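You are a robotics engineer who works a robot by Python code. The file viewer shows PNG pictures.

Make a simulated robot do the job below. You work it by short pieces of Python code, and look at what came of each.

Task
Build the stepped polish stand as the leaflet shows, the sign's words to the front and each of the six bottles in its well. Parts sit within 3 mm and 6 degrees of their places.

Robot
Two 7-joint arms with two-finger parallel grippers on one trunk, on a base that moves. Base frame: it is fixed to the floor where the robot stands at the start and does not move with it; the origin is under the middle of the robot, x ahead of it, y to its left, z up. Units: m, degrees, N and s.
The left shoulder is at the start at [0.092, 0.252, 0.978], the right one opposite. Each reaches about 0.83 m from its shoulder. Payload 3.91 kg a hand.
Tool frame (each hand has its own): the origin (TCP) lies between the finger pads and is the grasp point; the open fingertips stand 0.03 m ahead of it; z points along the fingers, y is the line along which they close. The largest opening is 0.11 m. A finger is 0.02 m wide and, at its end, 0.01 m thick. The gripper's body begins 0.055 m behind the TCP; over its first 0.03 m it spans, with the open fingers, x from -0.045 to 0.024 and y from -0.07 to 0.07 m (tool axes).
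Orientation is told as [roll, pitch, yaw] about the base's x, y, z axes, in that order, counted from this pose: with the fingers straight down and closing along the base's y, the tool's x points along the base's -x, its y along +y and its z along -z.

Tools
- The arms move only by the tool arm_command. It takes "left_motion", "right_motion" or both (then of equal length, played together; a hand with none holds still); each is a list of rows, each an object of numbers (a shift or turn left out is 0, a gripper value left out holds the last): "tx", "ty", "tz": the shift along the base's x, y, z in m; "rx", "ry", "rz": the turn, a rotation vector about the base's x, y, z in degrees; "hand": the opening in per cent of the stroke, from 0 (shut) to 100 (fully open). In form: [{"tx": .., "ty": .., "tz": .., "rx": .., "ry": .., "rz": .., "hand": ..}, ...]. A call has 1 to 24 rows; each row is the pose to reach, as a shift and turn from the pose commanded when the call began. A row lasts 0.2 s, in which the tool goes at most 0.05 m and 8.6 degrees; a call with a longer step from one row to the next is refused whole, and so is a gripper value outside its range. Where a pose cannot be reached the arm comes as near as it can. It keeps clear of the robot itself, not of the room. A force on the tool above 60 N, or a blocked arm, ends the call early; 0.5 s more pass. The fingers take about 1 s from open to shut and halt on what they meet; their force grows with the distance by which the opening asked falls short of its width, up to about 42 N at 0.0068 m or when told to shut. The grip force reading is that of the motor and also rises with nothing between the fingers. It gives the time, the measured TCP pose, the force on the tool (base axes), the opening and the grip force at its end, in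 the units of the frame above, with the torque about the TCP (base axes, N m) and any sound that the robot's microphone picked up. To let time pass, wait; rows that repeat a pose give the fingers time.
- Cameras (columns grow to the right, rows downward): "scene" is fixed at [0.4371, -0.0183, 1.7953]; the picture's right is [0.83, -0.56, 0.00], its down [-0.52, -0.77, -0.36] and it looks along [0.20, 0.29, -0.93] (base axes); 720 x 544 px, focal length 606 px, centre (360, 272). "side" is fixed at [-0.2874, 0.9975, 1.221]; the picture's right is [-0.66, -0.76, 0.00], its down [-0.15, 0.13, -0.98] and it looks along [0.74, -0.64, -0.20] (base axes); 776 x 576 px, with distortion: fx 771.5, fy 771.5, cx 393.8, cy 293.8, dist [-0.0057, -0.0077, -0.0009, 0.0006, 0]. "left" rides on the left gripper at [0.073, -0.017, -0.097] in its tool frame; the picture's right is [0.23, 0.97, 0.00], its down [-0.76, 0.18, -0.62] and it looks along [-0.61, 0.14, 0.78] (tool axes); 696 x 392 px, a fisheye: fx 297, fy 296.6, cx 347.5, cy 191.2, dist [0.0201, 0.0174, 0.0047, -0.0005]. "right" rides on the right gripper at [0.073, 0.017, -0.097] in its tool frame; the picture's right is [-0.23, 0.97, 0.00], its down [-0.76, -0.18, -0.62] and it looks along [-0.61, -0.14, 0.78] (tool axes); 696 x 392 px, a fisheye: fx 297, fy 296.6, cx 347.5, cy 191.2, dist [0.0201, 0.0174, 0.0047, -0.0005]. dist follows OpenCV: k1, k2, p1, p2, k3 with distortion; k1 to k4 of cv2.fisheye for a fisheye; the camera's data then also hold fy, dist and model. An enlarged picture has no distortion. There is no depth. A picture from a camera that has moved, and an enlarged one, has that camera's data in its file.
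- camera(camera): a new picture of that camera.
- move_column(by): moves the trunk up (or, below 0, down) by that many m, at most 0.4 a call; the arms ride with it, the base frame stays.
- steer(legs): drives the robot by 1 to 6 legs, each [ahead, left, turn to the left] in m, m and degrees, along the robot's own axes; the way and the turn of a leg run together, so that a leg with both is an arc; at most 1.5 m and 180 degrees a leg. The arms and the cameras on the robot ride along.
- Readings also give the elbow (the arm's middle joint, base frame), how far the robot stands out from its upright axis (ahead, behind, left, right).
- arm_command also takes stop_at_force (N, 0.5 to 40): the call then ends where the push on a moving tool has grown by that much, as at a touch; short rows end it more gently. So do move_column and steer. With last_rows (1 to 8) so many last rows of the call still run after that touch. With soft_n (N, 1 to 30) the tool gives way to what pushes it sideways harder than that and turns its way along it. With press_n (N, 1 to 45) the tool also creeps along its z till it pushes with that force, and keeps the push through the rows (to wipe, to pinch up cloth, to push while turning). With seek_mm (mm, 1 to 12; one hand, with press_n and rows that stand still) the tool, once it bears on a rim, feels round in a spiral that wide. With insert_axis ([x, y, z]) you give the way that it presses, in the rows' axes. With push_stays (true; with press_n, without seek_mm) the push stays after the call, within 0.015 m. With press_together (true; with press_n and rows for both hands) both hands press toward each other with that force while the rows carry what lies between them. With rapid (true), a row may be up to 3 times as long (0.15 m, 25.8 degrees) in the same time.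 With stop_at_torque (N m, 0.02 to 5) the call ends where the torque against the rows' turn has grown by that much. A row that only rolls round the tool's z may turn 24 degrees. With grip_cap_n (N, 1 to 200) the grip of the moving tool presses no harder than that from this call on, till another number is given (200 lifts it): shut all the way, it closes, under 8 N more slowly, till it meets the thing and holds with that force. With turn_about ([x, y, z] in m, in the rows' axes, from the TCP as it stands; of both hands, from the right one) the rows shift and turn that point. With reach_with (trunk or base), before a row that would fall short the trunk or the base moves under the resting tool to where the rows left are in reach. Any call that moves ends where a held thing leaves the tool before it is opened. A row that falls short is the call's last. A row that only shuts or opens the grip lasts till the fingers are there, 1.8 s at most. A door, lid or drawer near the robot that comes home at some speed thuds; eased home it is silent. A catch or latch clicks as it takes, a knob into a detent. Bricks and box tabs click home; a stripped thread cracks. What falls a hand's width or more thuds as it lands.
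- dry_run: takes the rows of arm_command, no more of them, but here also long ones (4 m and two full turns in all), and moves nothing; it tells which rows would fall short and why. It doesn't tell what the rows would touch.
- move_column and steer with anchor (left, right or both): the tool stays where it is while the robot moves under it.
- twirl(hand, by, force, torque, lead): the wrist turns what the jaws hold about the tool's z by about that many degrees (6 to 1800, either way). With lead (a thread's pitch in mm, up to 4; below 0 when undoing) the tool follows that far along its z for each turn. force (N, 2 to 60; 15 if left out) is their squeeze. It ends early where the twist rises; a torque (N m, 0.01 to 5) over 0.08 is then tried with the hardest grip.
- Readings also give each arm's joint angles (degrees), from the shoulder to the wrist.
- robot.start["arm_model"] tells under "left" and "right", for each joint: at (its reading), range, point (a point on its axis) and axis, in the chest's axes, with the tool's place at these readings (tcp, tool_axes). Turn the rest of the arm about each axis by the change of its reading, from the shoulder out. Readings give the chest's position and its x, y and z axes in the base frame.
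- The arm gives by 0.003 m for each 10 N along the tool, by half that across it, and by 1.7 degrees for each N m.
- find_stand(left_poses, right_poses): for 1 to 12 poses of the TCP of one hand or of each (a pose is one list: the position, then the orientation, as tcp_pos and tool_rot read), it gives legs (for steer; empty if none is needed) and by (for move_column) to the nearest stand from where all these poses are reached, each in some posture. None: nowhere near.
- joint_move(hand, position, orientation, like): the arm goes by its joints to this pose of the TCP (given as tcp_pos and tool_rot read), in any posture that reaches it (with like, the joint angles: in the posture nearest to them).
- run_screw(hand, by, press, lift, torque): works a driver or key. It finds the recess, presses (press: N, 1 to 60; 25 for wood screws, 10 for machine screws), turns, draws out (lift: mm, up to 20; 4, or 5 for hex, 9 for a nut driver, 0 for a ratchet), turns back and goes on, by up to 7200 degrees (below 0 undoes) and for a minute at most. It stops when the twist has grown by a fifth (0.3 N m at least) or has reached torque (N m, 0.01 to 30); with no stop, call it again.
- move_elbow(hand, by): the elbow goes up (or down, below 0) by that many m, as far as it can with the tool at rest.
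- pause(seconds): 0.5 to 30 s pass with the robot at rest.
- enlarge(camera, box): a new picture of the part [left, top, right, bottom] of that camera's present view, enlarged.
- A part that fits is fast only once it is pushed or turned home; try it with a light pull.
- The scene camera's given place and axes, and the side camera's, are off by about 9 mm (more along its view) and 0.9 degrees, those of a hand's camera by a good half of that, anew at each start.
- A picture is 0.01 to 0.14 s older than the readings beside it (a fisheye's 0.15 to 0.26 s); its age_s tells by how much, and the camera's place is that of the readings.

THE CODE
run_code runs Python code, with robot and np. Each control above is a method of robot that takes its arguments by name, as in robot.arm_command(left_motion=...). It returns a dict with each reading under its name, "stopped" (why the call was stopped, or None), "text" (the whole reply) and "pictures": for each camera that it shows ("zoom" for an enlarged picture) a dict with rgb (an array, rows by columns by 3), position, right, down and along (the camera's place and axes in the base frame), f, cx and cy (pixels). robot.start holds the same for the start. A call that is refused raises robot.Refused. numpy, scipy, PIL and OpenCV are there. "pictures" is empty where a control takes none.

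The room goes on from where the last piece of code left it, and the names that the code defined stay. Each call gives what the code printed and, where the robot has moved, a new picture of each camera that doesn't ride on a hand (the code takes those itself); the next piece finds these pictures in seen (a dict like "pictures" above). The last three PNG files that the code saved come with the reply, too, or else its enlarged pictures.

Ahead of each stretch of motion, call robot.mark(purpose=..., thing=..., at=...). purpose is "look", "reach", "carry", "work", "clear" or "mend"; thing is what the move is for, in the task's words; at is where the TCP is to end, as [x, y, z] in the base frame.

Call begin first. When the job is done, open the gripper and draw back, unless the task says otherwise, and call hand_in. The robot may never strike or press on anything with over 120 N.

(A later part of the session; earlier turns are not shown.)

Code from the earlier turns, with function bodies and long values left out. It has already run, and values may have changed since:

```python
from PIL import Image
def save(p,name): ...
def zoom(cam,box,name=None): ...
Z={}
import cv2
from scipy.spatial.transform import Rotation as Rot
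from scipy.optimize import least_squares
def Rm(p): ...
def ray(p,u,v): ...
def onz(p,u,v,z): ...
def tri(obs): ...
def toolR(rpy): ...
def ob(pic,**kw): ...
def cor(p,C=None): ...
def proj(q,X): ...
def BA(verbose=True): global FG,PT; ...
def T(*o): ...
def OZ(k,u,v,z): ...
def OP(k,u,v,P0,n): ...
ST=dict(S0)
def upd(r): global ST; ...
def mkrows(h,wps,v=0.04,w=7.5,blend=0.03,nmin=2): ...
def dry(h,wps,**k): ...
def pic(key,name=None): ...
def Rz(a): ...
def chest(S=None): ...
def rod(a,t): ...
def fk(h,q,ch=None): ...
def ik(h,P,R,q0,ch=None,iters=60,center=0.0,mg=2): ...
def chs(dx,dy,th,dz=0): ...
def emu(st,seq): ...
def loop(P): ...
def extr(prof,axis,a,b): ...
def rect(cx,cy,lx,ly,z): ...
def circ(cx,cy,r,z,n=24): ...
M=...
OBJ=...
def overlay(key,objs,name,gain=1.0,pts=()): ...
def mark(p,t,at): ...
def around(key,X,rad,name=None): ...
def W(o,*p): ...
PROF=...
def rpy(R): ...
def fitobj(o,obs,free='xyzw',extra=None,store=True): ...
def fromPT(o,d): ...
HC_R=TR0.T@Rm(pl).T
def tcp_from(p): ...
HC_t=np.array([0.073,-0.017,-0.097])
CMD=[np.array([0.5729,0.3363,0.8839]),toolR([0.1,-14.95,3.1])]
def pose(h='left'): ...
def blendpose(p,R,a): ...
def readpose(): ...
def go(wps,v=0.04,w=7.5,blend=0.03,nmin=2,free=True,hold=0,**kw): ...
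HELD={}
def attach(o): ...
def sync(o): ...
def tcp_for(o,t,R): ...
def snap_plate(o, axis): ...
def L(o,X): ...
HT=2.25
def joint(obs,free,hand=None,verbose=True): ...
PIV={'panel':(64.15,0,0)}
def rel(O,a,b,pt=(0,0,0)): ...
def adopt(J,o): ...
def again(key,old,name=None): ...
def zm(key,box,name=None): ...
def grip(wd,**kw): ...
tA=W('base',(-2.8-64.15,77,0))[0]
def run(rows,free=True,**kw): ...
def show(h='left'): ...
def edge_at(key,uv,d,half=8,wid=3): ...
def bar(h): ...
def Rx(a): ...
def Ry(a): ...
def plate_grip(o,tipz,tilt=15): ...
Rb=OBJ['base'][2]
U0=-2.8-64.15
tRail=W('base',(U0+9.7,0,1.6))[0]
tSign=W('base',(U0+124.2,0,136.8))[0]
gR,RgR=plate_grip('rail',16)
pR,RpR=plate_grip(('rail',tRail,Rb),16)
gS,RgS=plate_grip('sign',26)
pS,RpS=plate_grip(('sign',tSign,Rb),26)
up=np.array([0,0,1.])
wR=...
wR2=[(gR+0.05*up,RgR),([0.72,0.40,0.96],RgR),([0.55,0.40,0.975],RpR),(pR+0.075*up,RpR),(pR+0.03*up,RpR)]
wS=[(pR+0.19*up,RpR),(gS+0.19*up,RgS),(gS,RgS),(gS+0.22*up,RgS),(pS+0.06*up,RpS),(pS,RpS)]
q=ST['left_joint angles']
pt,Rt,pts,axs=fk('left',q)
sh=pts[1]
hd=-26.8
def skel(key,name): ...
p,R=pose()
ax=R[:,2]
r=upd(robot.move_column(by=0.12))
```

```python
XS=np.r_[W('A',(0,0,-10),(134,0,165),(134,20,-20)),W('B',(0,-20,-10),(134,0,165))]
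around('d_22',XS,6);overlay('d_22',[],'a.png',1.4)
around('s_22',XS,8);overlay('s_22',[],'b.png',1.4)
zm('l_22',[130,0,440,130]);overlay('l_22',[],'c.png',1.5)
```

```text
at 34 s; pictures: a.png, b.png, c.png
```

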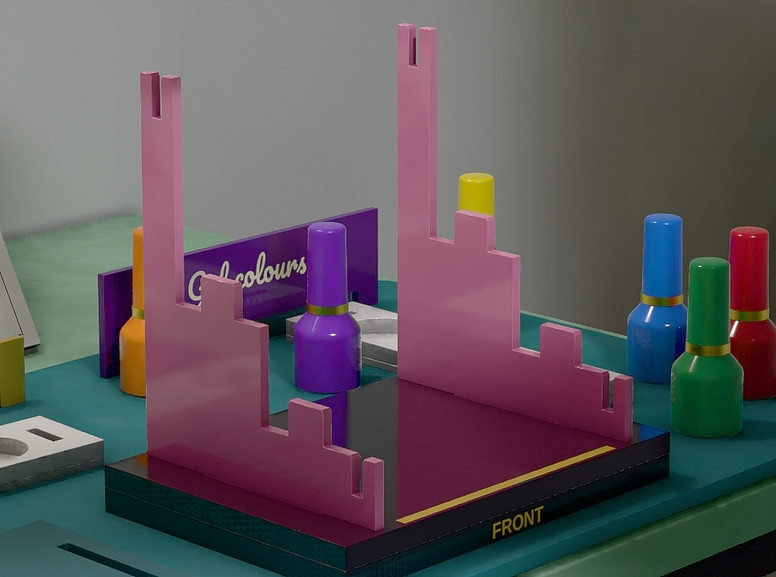

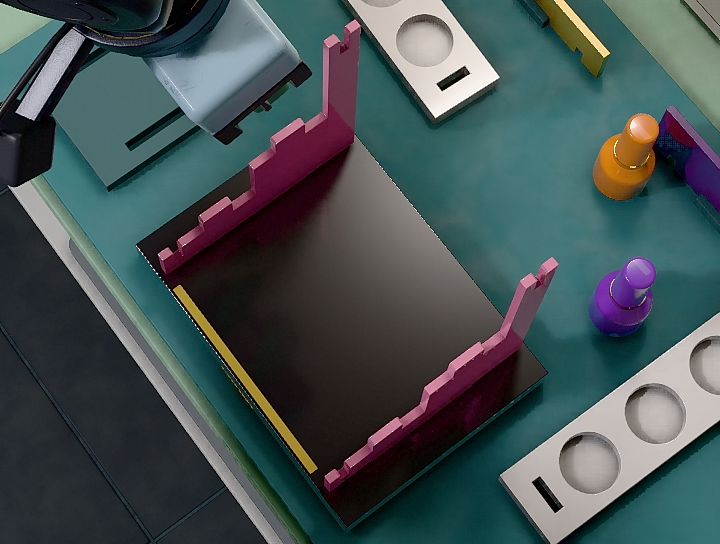

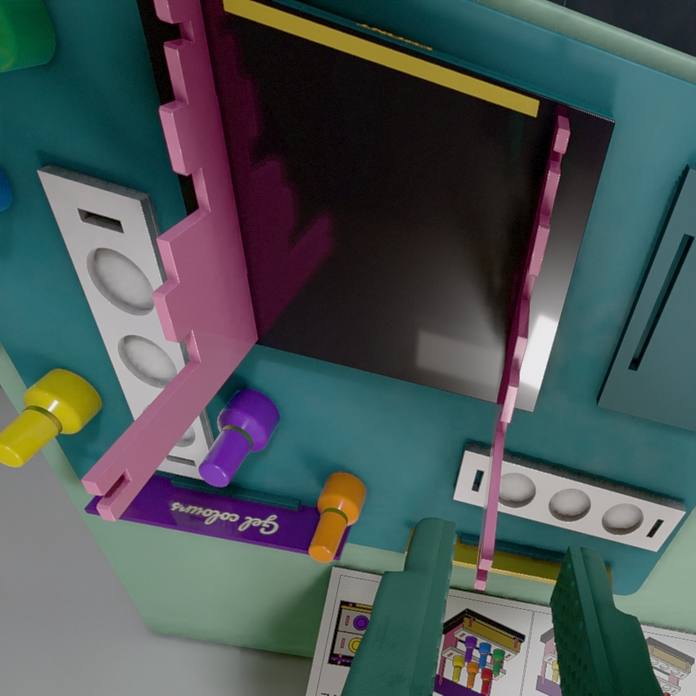

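```python
def rast(prof):
    P=np.array(prof,float);lo=P.min(0)-1;sz=((P.max(0)+1-lo)*10).astype(int);im=np.zeros((sz[1],sz[0]),np.uint8);cv2.fillPoly(im,[np.round((P-lo)*10).astype(np.int32)],1);im=cv2.erode(im,np.ones((3,3),np.uint8))
    def f(a,b):
        i=((a-lo[0])*10).astype(int);j=((b-lo[1])*10).astype(int);ok=(i>=0)&(j>=0)&(i<sz[0])&(j<sz[1]);return ok&(im[np.clip(j,0,sz[1]-1),np.clip(i,0,sz[0]-1)]>0)
    return f
barp=lambda h:[(-94.6,0),(-80,0),(-80,10),(-74,10),(-74,0),(74,0),(74,10),(80,10),(80,0),(94.6,0),(94.6,h),(-94.6,h)]
fp,fr,fs=rast(PROF),rast(barp(31.5)),rast(barp(51.3))
SOL={'panel':lambda x,y,z:(abs(y)<HT-.05)&fp(x,z),'rail':lambda x,y,z:(abs(x)<HT-.05)&fr(y,z),'sign':lambda x,y,z:(abs(x)<HT-.05)&fs(y,z),
'base':lambda x,y,z:(abs(x)<70.3)&(abs(y)<99.6)&(z<-.1)&(z>-20),
'shelf':lambda x,y,z:(abs(x)<23.5)&(abs(y)<91.9)&(z>.1)&(z<10.9)&~((abs(x)<10.6)&(abs(abs(y)-77)<3.1))&~((z>3.4)&(np.hypot(x,np.minimum(abs(y),abs(abs(y)-47.2)))<17.1)),
'bottle':lambda x,y,z:(z>0)&(z<77)&(np.hypot(x,y)<np.interp(z,[28,38],[15,8.7]))}
def in_hand(X,p,R,w,mg=0):
    x,y,z=np.moveaxis((X-p)@R*1000,-1,0); ay=abs(y)-w*500
    return ((abs(x)<10.5+mg)&(ay>0.3-mg)&(ay<np.where(z>3,11,18)+mg)&(z<30+mg)&(z>-56))|((abs(x)<24+mg)&(abs(y)<66+mg)&(z<-53+mg)&(z>-105))|((np.hypot(x,y)<50+mg)&(z<-100+mg)&(z>-240))|((x>-45-mg)&(x<0)&(abs(y)<20+mg)&(z<-68+mg)&(z>-105))|((abs(x-82)<22+mg)&(abs(y+19)<18+mg)&(abs(z+108)<22+mg))
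def visible(C,X):
    d=C-X;d/=np.linalg.norm(d,axis=1)[:,None];s=np.r_[np.arange(.8,12,.4),np.arange(12,260,1.2)]/1000;P=X[:,None]+s[None,:,None]*d[:,None];bl=np.zeros(P.shape[:2],bool)
    for n in SCENE: m,t,R=OBJ[n]; bl|=SOL[m](*np.moveaxis((P-t)@R*1000,-1,0))
    bl|=in_hand(P,*pose(),ST['left_gripper_width'],1)
    bl&=s[None]<np.linalg.norm(C-X,axis=1)[:,None]-0.035
    v=~bl.any(1); pts=fk('left',ST['left_joint angles'])[2]
    if np.linalg.norm(C-pts[5])>0.2:
        for c in np.r_[np.linspace(pts[1],pts[3],8),np.linspace(pts[3],pts[5],8)]: v&=np.linalg.norm(np.cross(c-X,d),axis=1)>0.07
    return v
for k,n in zip('GRBOPY',['green','red','blue','orange','purple','yellow']): OBJ[n]=('bottle',np.array([*PT['c'+k][:2],0.8088]),np.eye(3))
M['bottle']=circ(0,0,15,0)+circ(0,0,15,28)+circ(0,0,8.5,77.4)
SCENE=['base','A','B','rail','sign','sh1','sh2','green','red','blue','orange','purple','yellow']
def autoobs(keys,objs,Q=None,O=None,half=5,step=28,gmin=3):
    obs=[];O=O or OBJ
    for k in keys:
        q=Q[k] if Q and k in Q else cor(Z[k]); im=cv2.GaussianBlur(255*np.sqrt(Z[k]['rgb'].astype(np.float32)/255),(0,0),0.8);H,Wd=im.shape[:2]
        for n in objs:
            S=[]
            for a,b in M[OBJ[n][0]]:
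                A,B=W(O[n],a*1000,b*1000)
                if min((A-q['position'])@q['along'],(B-q['position'])@q['along'])<0.02: continue
                uv=proj(q,[A,B]);l=np.linalg.norm(uv[1]-uv[0])
                if l<9: continue
                N=int(min(max(1,l//step),12))
                for f in (np.arange(N)+.5)/N: S.append((a*1000,b*1000,(a+f*(b-a))*1000,(uv[1]-uv[0])/l))
            if not S: continue
            loc=np.array([s[2] for s in S]);vis=visible(q['position'],W(n,*loc));UV=proj(q,W(O[n],*loc))
            for (a,b,_,t),v,uv in zip(S,vis,UV):
                if not v or not(8<uv[0]<Wd-8 and 8<uv[1]<H-8): continue
                d=np.array([-t[1],t[0]]);s=np.arange(-half-.5,half+.51,0.25);P=uv+s[:,None,None]*d+np.arange(-3,4)[None,:,None]*t
                vv=cv2.remap(im,P[...,0].astype(np.float32),P[...,1].astype(np.float32),cv2.INTER_LINEAR).mean(1);g=np.linalg.norm(vv[4:]-vv[:-4],axis=1);i=g.argmax()
                if g[i]<gmin or i in(0,len(g)-1): continue
                m=(g>0.7*g[i])&(abs(np.arange(len(g))-i)<8); obs.append((k,n,(tuple(a),tuple(b)),uv+d*np.average(s[2:-2][m],weights=g[m]),1.5))
    return obs
def joint(obs,free,hand=None,verbose=True,hs=0.8):
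    names=list(free); p0,Rt0=pose(); G={}
    for o in obs:
        pt=np.atleast_2d(np.array(o[2],float)); G.setdefault((o[0],o[1],len(pt)),[]).append((pt,o[3],o[4] if len(o)>4 else 1.0))
    G={k:(np.array([a[0] for a in v]),np.array([a[1] for a in v],float),np.array([a[2] for a in v])) for k,v in G.items()}
    def state(x):
        p=p0+x[:3]/1000; Rt=Rot.from_rotvec(x[3:6],degrees=True).as_matrix()@Rt0; O=dict(OBJ)
        for i,n in enumerate(names):
            d=x[10+6*i:16+6*i]; m,t,R=OBJ[n]
            if n==hand: t,R=p+Rt@HELD[n][0],Rt@HELD[n][1]
            c=np.array(PIV.get(m,(0,0,0)))/1000; R2=R@Rot.from_rotvec(d[3:],degrees=True).as_matrix(); O[n]=(m,t+R@(c+d[:3]/1000)-R2@c,R2)
        Q={}
        for k in set(g[0] for g in G):
            z=dict(Z[k])
            if k[0]=='l': z['position']=p+Rt@HC_t; z['right'],z['down'],z['along']=(Rt@HC_R).T; Q[k]=cor(z)
            else: q=cor(z); j=6 if k[0]=='d' else 8; q['cx']+=x[j]*q['f']/1000; q['cy']+=x[j+1]*q['f']/1000; Q[k]=q
        return p,Rt,O,Q
    def res(x,lab=None):
        p,Rt,O,Q=state(x); out=[]
        for (k,n,l),(P,uv,s) in G.items():
            a=proj(Q[k],W(O[n],*P[:,0]))
            if l==1: e=((a-uv)/s[:,None]).ravel()
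            else: d=proj(Q[k],W(O[n],*P[:,1]))-a;d/=np.linalg.norm(d,axis=1)[:,None];w=uv-a;e=(d[:,0]*w[:,1]-d[:,1]*w[:,0])/s
            out.append(e)
            if lab is not None: lab.append(f'{k}/{n}:{len(e)}@{np.median(abs(e)):.2f}'+(f'(max {abs(e).max():.1f})' if l==1 else ''))
        out+=[x[:3]/hs,x[3:6]/0.25,x[6:10]/0.5]+[x[10+6*i:16+6*i]/np.array(free[n]) for i,n in enumerate(names)]
        return np.concatenate(out)
    s=least_squares(res,np.zeros(10+6*len(names)),loss='soft_l1',f_scale=0.8,max_nfev=40); p,Rt,O,Q=state(s.x); sd=np.sqrt(np.diag(np.linalg.inv(s.jac.T@s.jac)))
    if verbose:
        print('hand',np.round(s.x[:6],2),'fixed cams',np.round(s.x[6:10],2),'cost',round(s.cost,1))
        for i,n in enumerate(names): print(' ',n,np.round(s.x[10+6*i:16+6*i],2),'sd',np.round(sd[10+6*i:16+6*i],2))
        lab=[];res(s.x,lab);print('  ',' '.join(lab))
    return dict(p=p,R=Rt,O=O,Q=Q)
def auto(keys,objs,free,hand=None,man=(),halves=(8,4),hs=0.8):
    J=joint(list(man),free,hand,False,hs) if man else None
    for i,h in enumerate(halves):
        obs=autoobs(keys,objs,J and J['Q'],J and J['O'],h)+list(man); J=joint(obs,free,hand,i==len(halves)-1,hs)
    J['obs']=obs; return J
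def showfit(J,key,name,gain=1.5):
    im=(255*(Z[key]['rgb']/255.)**(1/gain)).astype(np.uint8).copy(); q=J['Q'][key]
    for o in J['obs']:
        if o[0]!=key: continue
        pr=proj(q,W(J['O'][o[1]],*np.atleast_2d(o[2])))
        if len(pr)==2:
            d=pr[1]-pr[0];d/=np.linalg.norm(d);c=pr[0]+d*((o[3]-pr[0])@d); e=np.linalg.norm(c-o[3])
            cv2.line(im,tuple(np.round((c-5*d)*16).astype(int)),tuple(np.round((c+5*d)*16).astype(int)),(0,255,0) if e<1.5 else (255,255,0),1,cv2.LINE_AA,4)
    Image.fromarray(im).save(name)
ks=['d_22','s_22','l_22']
for n in 'AB':
    for c in 'ds':
        around(c+'_22'+n,W(n,(60,0,40),(134,0,168),(134,0,40)),8);ks.append(c+'_22'+n)
PF=(0.5,0.5,0.1,1.5,0.05,0.5)
J=auto(ks,['base','A','B','sh1','sh2','sign'],{'A':PF,'B':PF,'base':(0.3,0.3,0.05,.01,.01,0.1),'sh1':(0.5,0.5,0.2,.01,.01,0.2),'sh2':(0.5,0.5,0.2,.01,.01,0.2),'sign':(0.5,0.5,0.3,.01,0.5,0.2)})
for n in 'AB':
    for pt in [(9.7,0,27.7),(124.2,0,163.9)]: print(n,pt,rel(J['O'],n,'base',pt))
showfit(J,'l_22','a.png');showfit(J,'d_22B','b.png');showfit(J,'s_22A','c.png')
```

```text
hand [ 0.14 -0.97 -1.1   0.18  0.2  -0.02] fixed cams [-0.37 -0.16 -0.13 -0.21] cost 262.0
  A [ 0.03 -0.07  0.71  0.04  0.01  0.04] sd [0.19 0.21 0.13 0.07 0.04 0.1 ]
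  B [ 0.27  0.3   0.55  0.05 -0.01 -0.15] sd [0.19 0.21 0.14 0.05 0.04 0.08]
  base [-0.04  0.26 -0.   -0.   -0.   -0.01] sd [0.19 0.22 0.05 0.01 0.01 0.06]
  sh1 [-0.27  0.04 -0.21  0.   -0.    0.14] sd [0.25 0.25 0.2  0.01 0.01 0.16]
  sh2 [ 0.1  -0.1  -0.16 -0.    0.    0.09] sd [0.23 0.26 0.17 0.01 0.01 0.14]
  sign [-0.06 -0.16 -0.63  0.    0.28 -0.23] sd [0.34 0.32 0.23 0.01 0.36 0.09]
   d_22/base:50@0.20 d_22/A:68@0.37 d_22/B:67@0.41 d_22/sh1:13@0.14 d_22/sh2:7@0.15 d_22/sign:29@0.56 s_22/base:56@0.26 s_22/A:38@0.24 s_22/B:38@0.31 s_22/sh1:16@0.28 s_22/sh2:30@0.23 s_22/sign:6@0.17 l_22/base:58@0.20 l_22/A:61@0.60 l_22/B:71@0.57 l_22/sh1:25@0.18 l_22/sh2:42@0.20 l_22/sign:14@0.26 d_22A/base:5@0.49 d_22A/A:76@0.49 d_22A/B:40@0.48 d_22A/sh1:2@0.15 d_22A/sh2:18@0.71 d_22A/sign:44@0.74 s_22A/base:13@0.38 s_22A/A:67@0.51 s_22A/sh1:39@0.77 d_22B/A:10@0.77 d_22B/B:77@0.52 d_22B/sh2:16@0.37 d_22B/sign:25@0.92 s_22B/base:17@1.57 s_22B/B:69@0.62 s_22B/sh2:2@0.08
A (9.7, 0, 27.7) (array([-57.19,  76.6 ,  28.42]), array([0.04, 0.01, 0.05]))
A (124.2, 0, 163.9) (array([ 57.33,  76.6 , 164.6 ]), array([0.04, 0.01, 0.05]))
B (9.7, 0, 27.7) (array([-56.94, -76.84,  28.24]), array([ 0.05, -0.01, -0.15]))
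B (124.2, 0, 163.9) (array([ 57.53, -77.26, 164.46]), array([ 0.05, -0.01, -0.15]))
at 34 s; pictures: a.png, b.png, c.png
```

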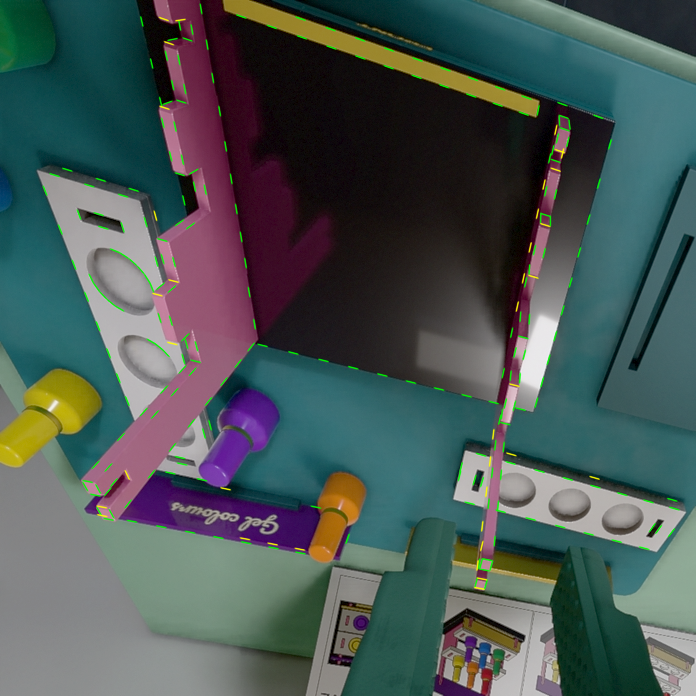

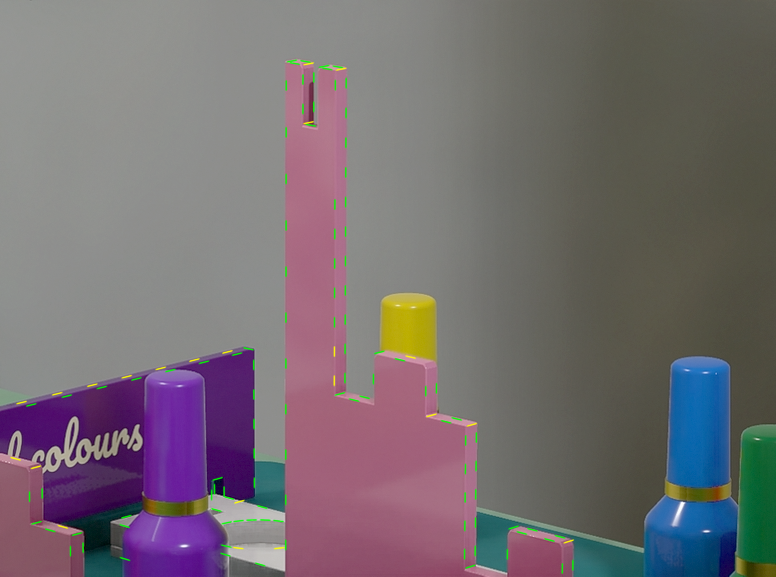

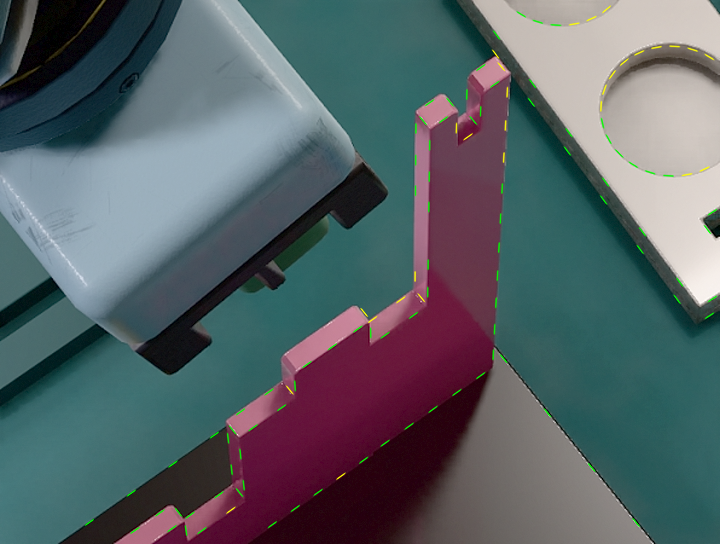

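```python
for n in ['A','B','base','sh1','sh2']: OBJ[n]=J['O'][n]
blendpose(J['p'],J['R'],0.6)
def cloud(o,st=0.004):
    m,t,R=OBJ[o] if isinstance(o,str) else o
    return np.concatenate([np.linspace(a,b,int(np.linalg.norm(b-a)/st)+2) for a,b in M[m]])@R.T+t
LEAF=np.array([np.array([0.873,0.15,0.803])+a*np.array([-0.0205,0.418,0])+b*np.array([0.146,0.005,0.263]) for a in np.linspace(0,1,60) for b in np.linspace(0,1,45)])
def check(wps,held=None,skip=(),**k):
    rows=mkrows('left',wps,**k);p0,Rr=pose();q=ST['left_joint angles'];CL={n:cloud(n) for n in SCENE if n!=held and n not in skip};CL['leaf']=LEAF
    best={};fa={};hb={};prev=np.zeros(6)
    for i,r in enumerate(rows):
        cur=np.array([r[c] for c in['tx','ty','tz','rx','ry','rz']]);w=r.get('hand',ST['left_gripper_width']/.0011)*.0011
        for f in(0.33,0.66,1):
            x=prev+f*(cur-prev);p=p0+x[:3];R=Rot.from_rotvec(x[3:],degrees=True).as_matrix()@Rr
            for n,X in CL.items():
                for mg in(0,2,4,6,10,15,20):
                    if in_hand(X,p,R,w,mg).any():
                        if mg<best.get(n,(99,))[0]: best[n]=(mg,i)
                        break
            if held:
                from scipy.spatial import cKDTree
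                tr=cKDTree(cloud((OBJ[held][0],p+R@HELD[held][0],R@HELD[held][1])))
                for n,X in CL.items():
                    d=tr.query(X)[0].min()*1000
                    if d<20 and d<hb.get(n,(99,))[0]: hb[n]=(round(d),i)
        prev=cur;q,e=ik('left',p,R,q,iters=15,mg=0);_,_,pts,axs=fk('left',q)
        for n,X in CL.items():
            d=min(np.linalg.norm(X-(pts[5]+axs[4]*s),axis=1).min()-rr for s,rr in[(0,.056),(.05,.045),(.09,.062),(.12,.062),(.15,.055),(.2,.045),(.25,.045),(.3,.07)])*1000
            if d<50 and d<fa.get(n,(99,))[0]: fa[n]=(round(d),i)
    print(len(rows),'rows; hand gap',best,'| forearm gap',fa,'| held gap',hb,'| q end',np.round(q),round(e*1000),'elb',pts[3])
wR=[(gR+[-0.02,0.015,0.18],RgR,0.03),(gR+0.03*up,RgR,0.03)]
check(wR,blend=0.1)
mark('reach','front rail',gR)
go(wR,blend=0.1,hold=1)
pic('l_23','a.png')
zm('l_24',[200,0,480,260]);around('d_24',cloud('rail'),15);around('s_24',cloud('rail'),15)
J=auto(['l_24','d_24','s_24'],['rail','sh1','A','base'],{'rail':(0.7,0.7,0.4,0.05,0.5,0.3)})
showfit(J,'l_24','b.png');showfit(J,'d_24','c.png')
```

```text
18 rows; hand gap {'rail': (15, 17)} | forearm gap {} | held gap {} | q end [ 87.  64. -31.  48.  75. -99. -83.] 0 elb [0.4778 0.3492 1.0244]
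t 37.9 stop:  | pos [0.7855, 0.3215, 0.8846] rot [-0.2, -15.2, -86.6] F [0.1, 0.0, -0.4] T [-0.03, -0.01, 0.03] w 0.0304 gf 0.0 q [90.4, 64.8, -37.8, 47.1, 79.2, -97.6, -83.1] elb [0.4776, 0.3485, 1.032]
   read-cmd mm [0.1 0.3 1.7] deg [-0.14  0.18 -0.03]
hand [-0.53 -1.22  0.73 -0.01  0.31 -0.03] fixed cams [-0.3  -0.1   0.13 -0.39] cost 71.1
  rail [-0.4   0.01 -0.11  0.02 -0.06 -0.04] sd [0.18 0.2  0.12 0.05 0.29 0.09]
   l_24/rail:41@0.63 l_24/sh1:75@0.44 d_24/rail:56@0.36 d_24/sh1:100@0.26 s_24/rail:25@0.30 s_24/sh1:98@0.37 s_24/A:26@0.74
at 38 s; pictures: scene, side, a.png, b.png, c.png
```

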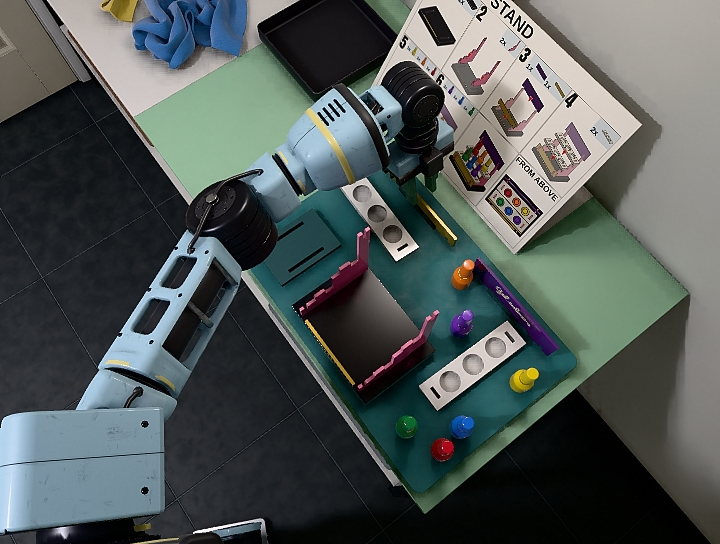

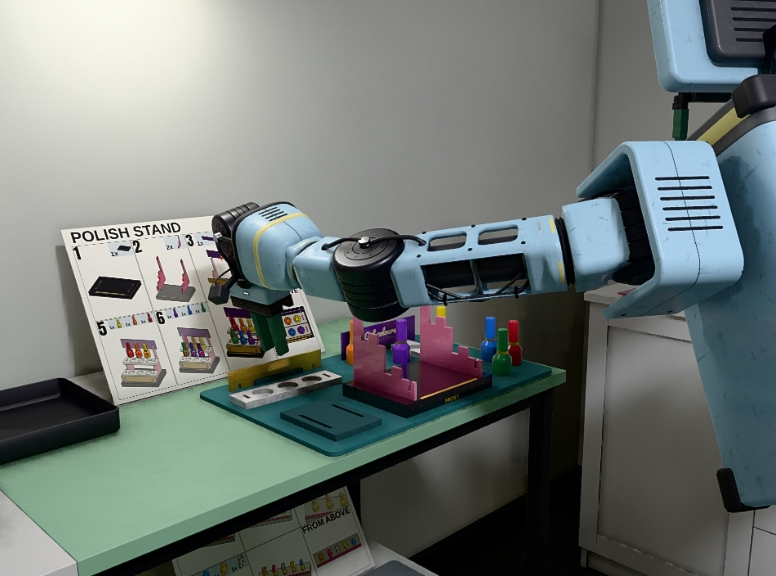

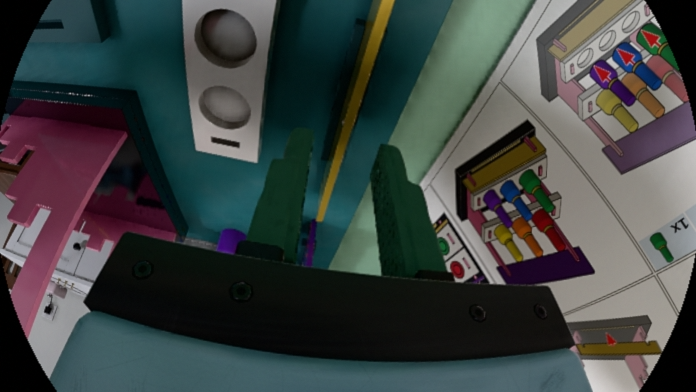

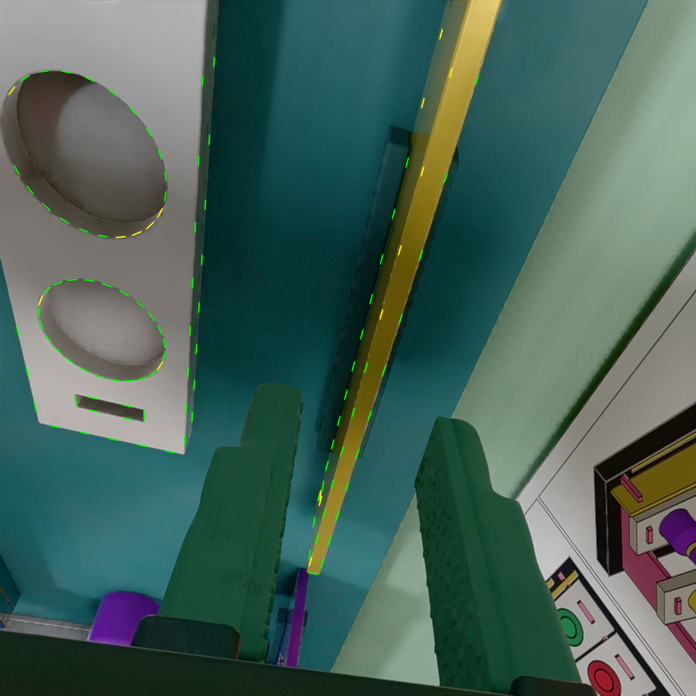

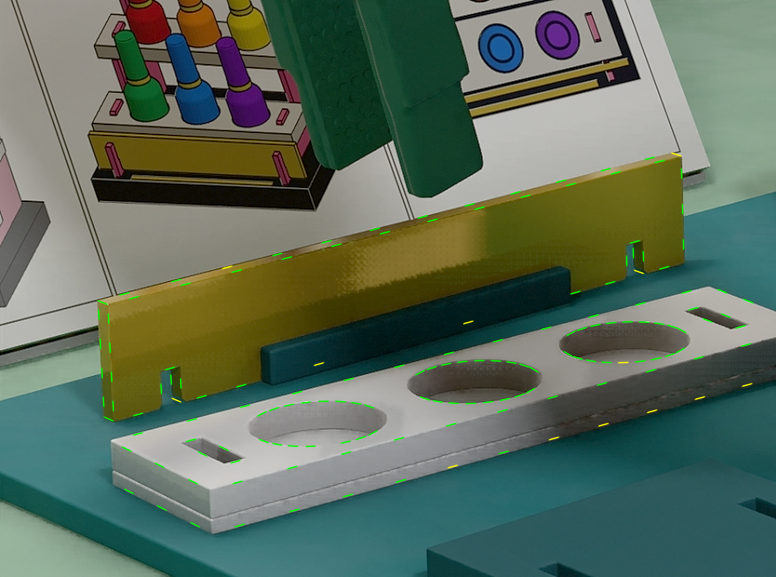

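```python
OBJ['rail']=J['O']['rail'];blendpose(J['p'],J['R'],0.7)
gR,RgR=plate_grip('rail',16.5)
go([(gR,RgR,0.02)],v=0.015,hold=1)
grip(0)
zm('l_25',[200,0,480,260]);around('d_25',cloud('rail'),15);around('s_25',cloud('rail'),15)
J=auto(['l_25','d_25','s_25'],['rail','sh1','A','base'],{'rail':(0.7,0.7,0.4,0.1,1,0.5)})
adopt(J,'rail')
def mid(pt,z=None): 
    a,b=W('A',pt)[0],W('B',pt)[0]; d=a-b; return (a+b)/2,Rz(np.degrees(np.arctan2(-d[0],d[1])))
tRail,RRail=mid((9.7,0,1.6)); pI,RI=tcp_for('rail',tRail,RRail); print(pI,rpy(RRail))
p,R=pose()
wR2=[(p+0.05*up,R),([0.71,0.405,0.955],R),([0.54,0.405,0.965],RI),(pI+0.075*up,RI),(pI+0.031*up,RI)]
check(wR2,held='rail',blend=0.05)
dry('left',wR2)
```

```text
t 39.5 stop:  | pos [0.7857, 0.3227, 0.8529] rot [-0.1, -15.4, -86.7] F [0.5, 0.0, -1.2] T [-0.01, -0.03, 0.03] w 0.0188 gf 0.0 q [86.1, 64.3, -37.0, 46.2, 80.3, -93.7, -84.6] elb [0.4766, 0.3527, 1.0239]
   read-cmd mm [ 0.8  1.5 -0.5] deg [-0.43  0.02  0.01]
t 40.3 stop:  | pos [0.7862, 0.3228, 0.8531] rot [0.2, -15.4, -86.8] F [0.8, 0.6, 0.4] T [-0.03, -0.08, 0.01] w 0.0033 gf 41.7 q [86.1, 64.4, -37.0, 46.3, 80.3, -93.6, -84.6] elb [0.4752, 0.3519, 1.0236]
    {'left_mean force': [1.1, 0.24, 0.65]}
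hand [-0.46  0.62 -0.22  0.    0.12 -0.12] fixed cams [-0.27 -0.08  0.07 -0.35] cost 62.7
  rail [-0.26 -0.04  0.12  0.08 -0.   -0.02] sd [0.22 0.2  0.13 0.08 0.37 0.1 ]
   l_25/rail:19@1.67 l_25/sh1:61@0.21 d_25/rail:51@0.42 d_25/sh1:102@0.21 s_25/rail:25@0.23 s_25/sh1:92@0.41 s_25/A:26@0.70
in hand [0.0032 0.     0.0457] [-15.2   -0.15 -90.05]
[0.5189 0.1866 0.876 ] [0.     0.     3.4211]
16 rows; hand gap {} | forearm gap {} | held gap {'A': (5, 15), 'B': (5, 15)} | q end [ 54. 116. -39. 132. 110. -53. -38.] 0 elb [0.3267 0.4447 1.2163]
every row is in reach
at 40 s; pictures: scene, side, 187_zoom.png, 189_zoom.png, 191_zoom.png
```

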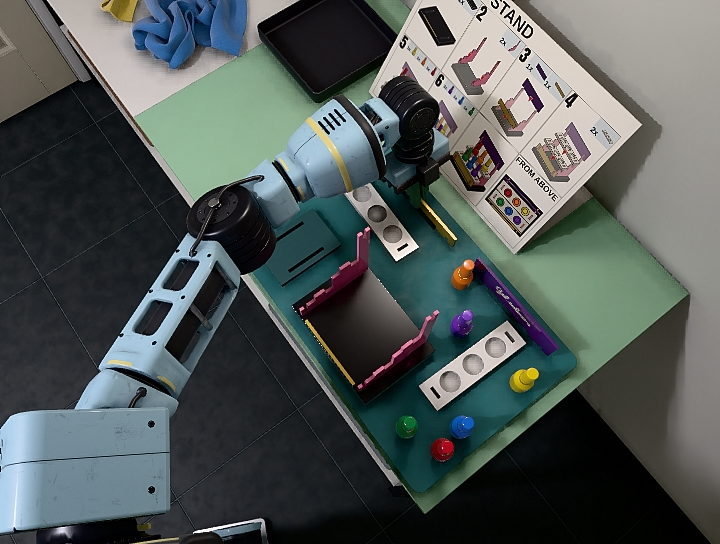

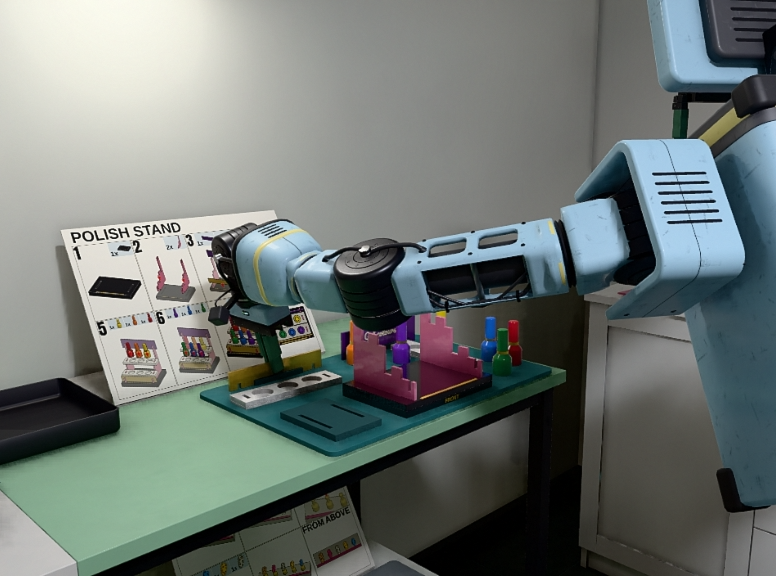

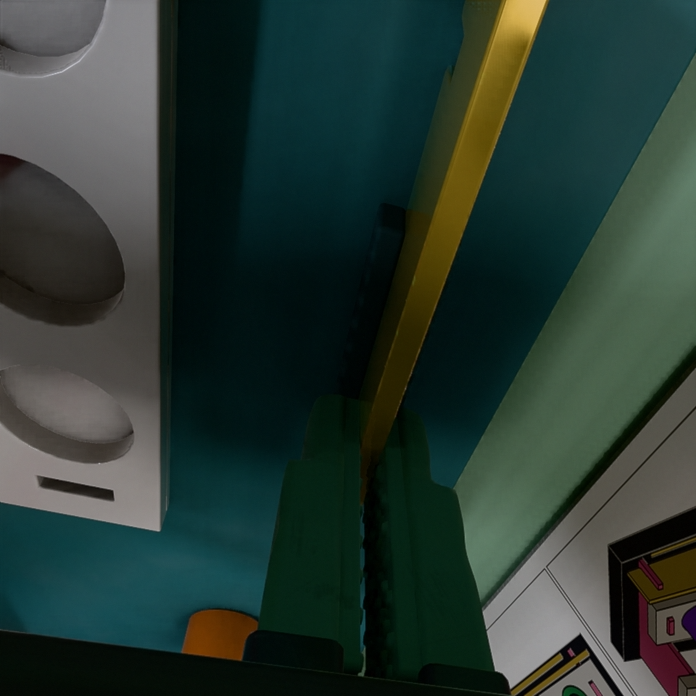

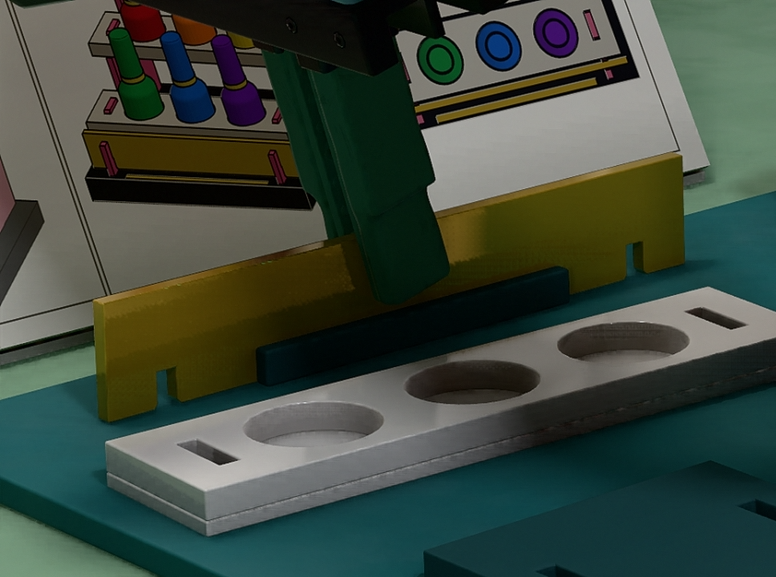

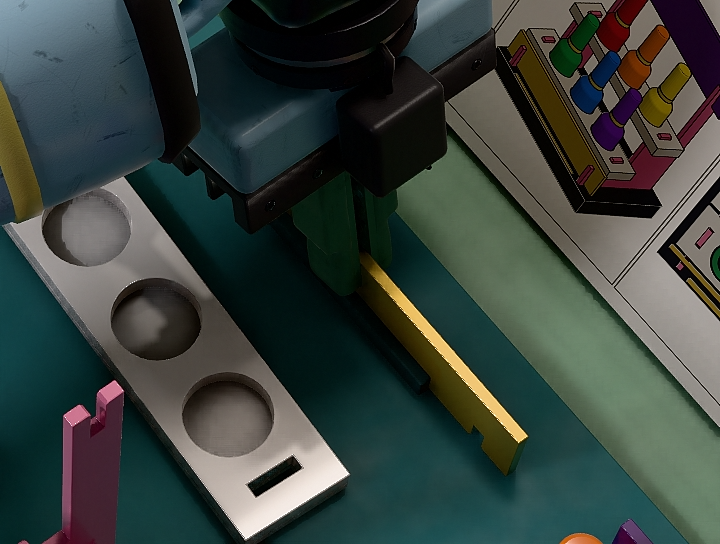

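```python
p,R=pose()
for uv in [(381,122),(445,88),(381,199),(446,162)]: print((OP('s_25',*uv,p+R@[-0.045,0,0],R[:,0])-p)@R)
mark('carry','front rail',pI)
wR2[-1]=(pI+0.030*up,RI)
go(wR2,blend=0.05,v=0.035,hold=1);sync('rail')
def views(tag,o,zl=(-14,30),hl=None):
    ks=[]
    for c in 'ds':
        for s,nm in((1,'L'),(-1,'R')):
            around(f'{c}_{tag}{nm}',W(o,(-15,s*55,zl[0]),(25,s*100,zl[1]),(25,s*55,zl[0]),(-15,s*100,zl[1])),10);ks.append(f'{c}_{tag}{nm}')
    zm(f'l_{tag}',hl or [250,0,500,130]);ks.append(f'l_{tag}'); return ks
ks=views(26,'rail')
J=auto(ks,['rail','A','B','base'],{'rail':(0.3,0.5,0.5,0.5,0.2,0.15)},'rail',halves=(10,6,4),hs=1.2)
for n,s in(('A',1),('B',-1)): print(n,rel(J['O'],'rail',n,(0,s*77,0)))
showfit(J,'l_26','a.png');showfit(J,'d_26L','b.png');showfit(J,'s_26R','c.png')
```

```text
[-0.045  -0.0131 -0.1004]
[-0.045   0.014  -0.0961]
[-0.045  -0.0159 -0.0634]
[-0.045   0.0125 -0.0598]
t 44.4 stop:  | pos [0.5204, 0.1848, 0.9083] rot [-0.1, -15.4, -86.6] F [0.0, 0.0, -1.2] T [-0.03, 0.0, -0.02] w 0.0033 gf 41.5 q [64.6, 110.4, -45.6, 132.4, 105.8, -59.0, -35.5] elb [0.3239, 0.4579, 1.1821]
   read-cmd mm [ 0.9 -1.7  2.9] deg [-0.14 -0.14  0.01]
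hand [-0.35 -0.56  0.19  0.08 -0.53  0.35] fixed cams [-0.31  0.05 -0.19  0.11] cost 122.4
  rail [-0.57 -0.49  0.55  0.34  0.75  0.13] sd [0.12 0.26 0.38 0.24 0.22 0.1 ]
   d_26L/rail:26@0.77 d_26L/A:68@0.78 d_26L/base:8@0.23 d_26R/rail:10@0.18 d_26R/B:32@0.60 d_26R/base:12@1.05 s_26R/rail:18@0.86 s_26R/B:44@0.87 s_26R/base:29@0.89 l_26/rail:24@0.77 l_26/A:8@0.80 l_26/base:34@0.42
A (array([ 8.82, -1.25, 33.57]), array([0.3 , 0.17, 0.54]))
B (array([10.16, -1.79, 32.85]), array([0.28, 0.19, 0.74]))
at 44 s; pictures: scene, side, a.png, b.png, c.png
```

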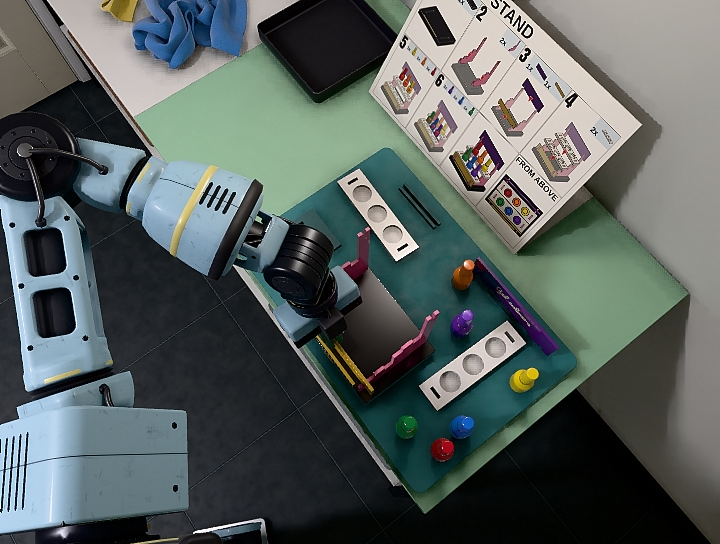

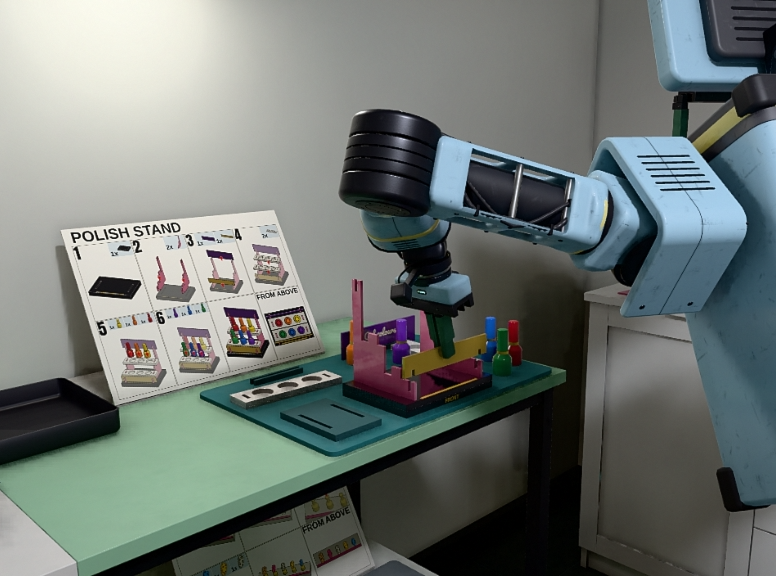

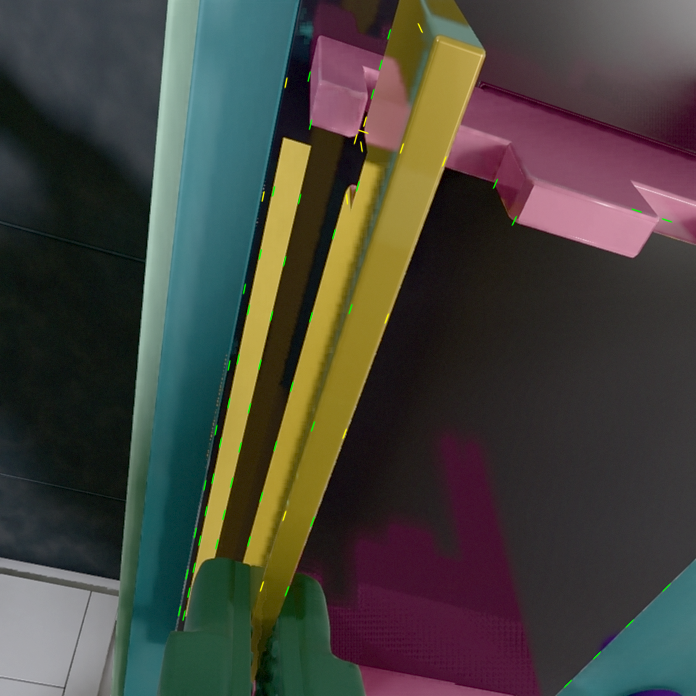

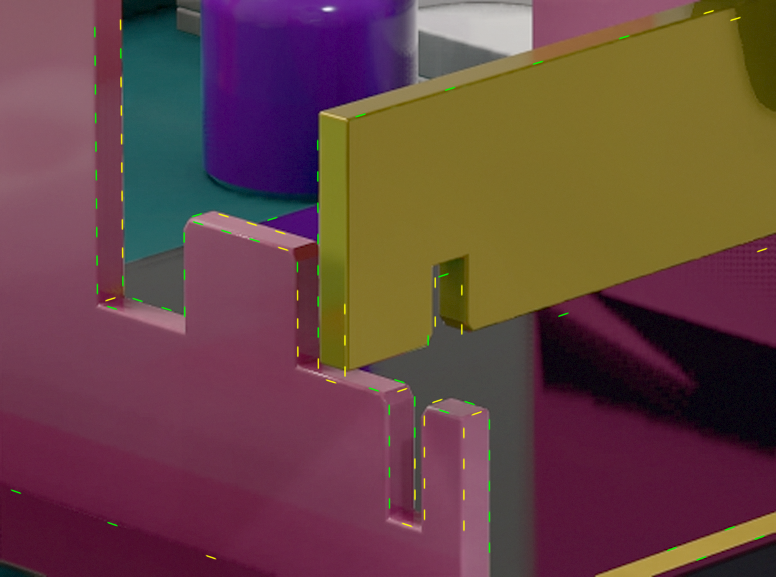

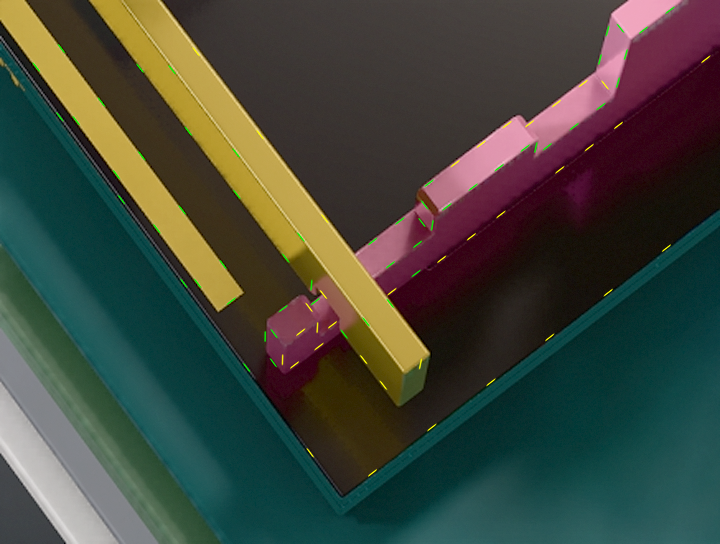

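```python
HB=2.5
M['rail']=extr(barp(31.5),'x',-HB,HB);M['sign']=extr(barp(51.3),'x',-HB,HB)
man=[('d_26L','rail',(-HB,94.6,31.5),(349,119)),('d_26L','rail',(HB,94.6,31.5),(319,111)),('d_26L','rail',(-HB,94.6,0),(349,370)),('d_26L','rail',(-HB,77,10),(452,259),0.5),
('d_26L','A',(9.7,HT,11.6),(405,526),0.5),('d_26L','A',(28.5,HT,27.7),(297,368)),('d_26L','A',(48.5,HT,27.7),(186,333)),
('s_26R','rail',(-HB,-94.6,31.5),(403,372)),('s_26R','rail',(HB,-94.6,31.5),(430,353)),('s_26R','rail',(-HB,-94.6,0),(399,407)),
('l_26','rail',(-HB,94.6,31.5),(436,36)),('l_26','rail',(HB,94.6,31.5),(487,49))]
J=auto(ks,['rail','A','B','base'],{'rail':(0.3,0.7,0.7,0.5,0.5,0.15),'A':(0.2,0.2,0.2,0.05,0.02,0.1),'B':(0.2,0.2,0.2,0.05,0.02,0.1)},'rail',man=man,halves=(6,4),hs=1.5)
for n,s in(('A',1),('B',-1)): print(n,rel(J['O'],'rail',n,(0,s*77,0)))
showfit(J,'l_26','a.png');showfit(J,'d_26L','b.png');showfit(J,'d_26R','c.png')
```

```text
hand [ 0.5  -2.95  2.17  0.04  0.07  0.02] fixed cams [-0.07 -0.04 -0.14  0.24] cost 114.7
  rail [-0.33  0.48  0.12  0.18  0.36  0.03] sd [0.09 0.09 0.28 0.11 0.12 0.06]
  A [ 0.47 -0.12 -0.37  0.02 -0.   -0.26] sd [0.12 0.12 0.1  0.05 0.02 0.1 ]
  B [ 0.18  0.15 -0.19 -0.03 -0.    0.06] sd [0.1  0.12 0.12 0.06 0.02 0.1 ]
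   d_26L/rail:41@0.45 d_26L/A:69@0.83 d_26L/base:12@0.33 d_26R/rail:35@0.33 d_26R/B:32@0.74 d_26R/base:12@1.00 s_26R/rail:23@0.26 s_26R/B:43@0.76 s_26R/base:27@0.70 l_26/rail:27@0.17 l_26/A:24@0.52 l_26/base:39@0.43 d_26L/rail:8@0.59(max 3.8) d_26L/A:6@1.01(max 1.9) s_26R/rail:6@0.25(max 2.2) l_26/rail:4@0.77(max 4.4)
A (array([ 9.38, -2.82, 35.29]), array([0.13, 0.38, 0.36]))
B (array([ 9.82, -3.37, 34.8 ]), array([0.16, 0.4 , 0.24]))
at 44 s; pictures: a.png, b.png, c.png
```

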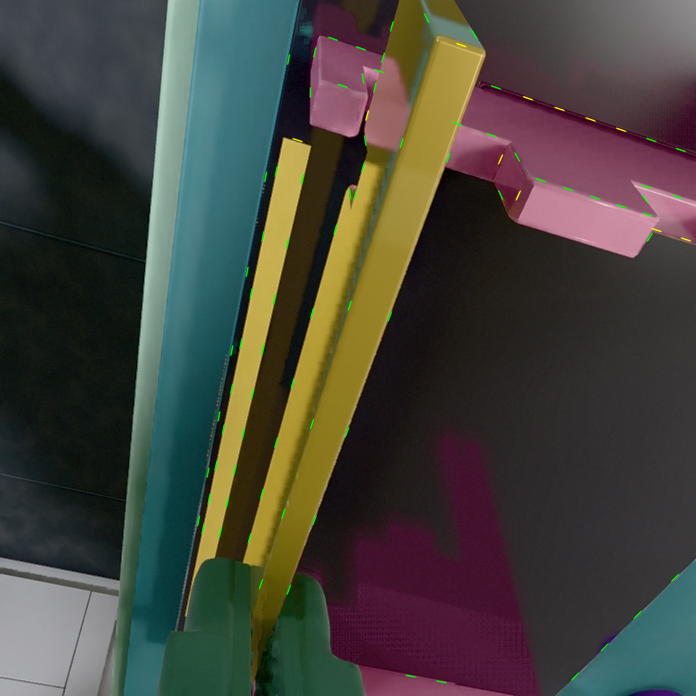

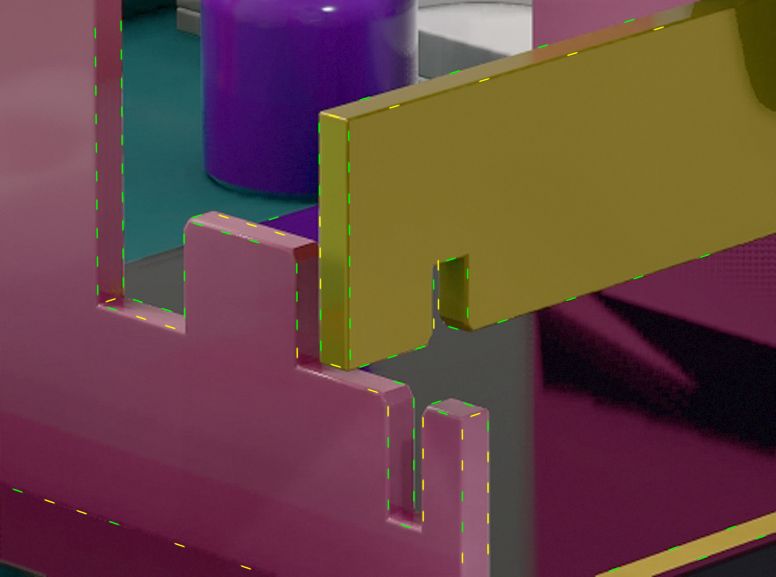

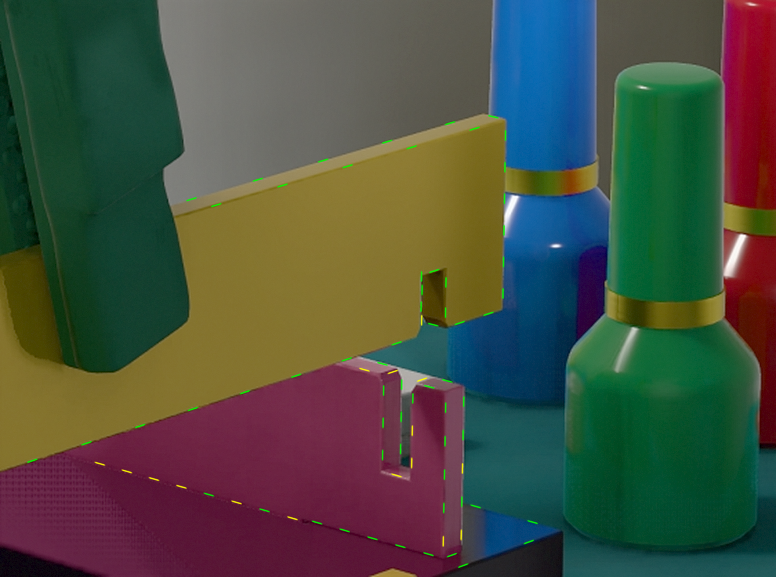

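```python
adopt(J,'rail');OBJ['A']=J['O']['A'];OBJ['B']=J['O']['B']
tRail,RRail=mid((9.7,0,1.6)); pI,RI=tcp_for('rail',tRail,RRail)
go([(pI+0.0272*up+[0,-0.0004,0],RI)],v=0.004,hold=1);sync('rail')
ks=views(27,'rail')
FR={'rail':(0.1,0.1,0.2,0.1,0.1,0.05),'A':(0.15,0.15,0.1,0.05,0.02,0.1),'B':(0.15,0.15,0.1,0.05,0.02,0.1)}
J=auto(ks,['rail','A','B','base'],FR,'rail',halves=(12,8,6,4),hs=1.5)
for n,s in(('A',1),('B',-1)): print(n,rel(J['O'],'rail',n,(0,s*77,0)))
showfit(J,'l_27','a.png');showfit(J,'d_27L','b.png');showfit(J,'s_27R','c.png')
```

```text
in hand [ 0.0036 -0.0003  0.0455] [-15.38   0.19 -90.18]
t 45.5 stop:  | pos [0.5181, 0.189, 0.9026] rot [0.4, -15.8, -86.8] F [-0.6, -1.4, -1.1] T [-0.02, 0.0, -0.01] w 0.0033 gf 41.7 q [64.5, 111.1, -47.6, 132.6, 104.9, -56.8, -36.5] elb [0.3213, 0.4598, 1.1873]
   read-cmd mm [-1.1  3.1 -0.4] deg [-0.37 -0.21  0.09]
hand [-0.26  0.66 -1.47  0.15 -0.08  0.12] fixed cams [ 0.2  -0.07 -0.07  0.5 ] cost 119.6
  rail [-0.07 -0.33  0.11 -0.17 -0.01 -0.06] sd [0.08 0.12 0.21 0.14 0.08 0.06]
  A [ 0.    0.38  0.    0.    0.   -0.02] sd [0.1  0.14 0.07 0.05 0.02 0.08]
  B [ 0.17  0.25  0.01 -0.01 -0.    0.04] sd [0.09 0.11 0.08 0.05 0.02 0.09]
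   d_27L/rail:46@0.40 d_27L/A:70@0.78 d_27L/B:1@1.33 d_27L/base:18@0.79 d_27R/rail:35@0.35 d_27R/B:30@0.56 d_27R/base:16@0.56 s_27R/rail:21@0.32 s_27R/B:43@0.81 s_27R/base:23@0.40 l_27/rail:24@0.20 l_27/A:31@1.04 l_27/base:39@0.34
A (array([ 9.11,  0.8 , 27.11]), array([-0.2 , -0.17,  0.31]))
B (array([ 9.2 ,  0.43, 27.5 ]), array([-0.15, -0.14,  0.13]))
at 46 s; pictures: scene, side, a.png, b.png, c.png
```

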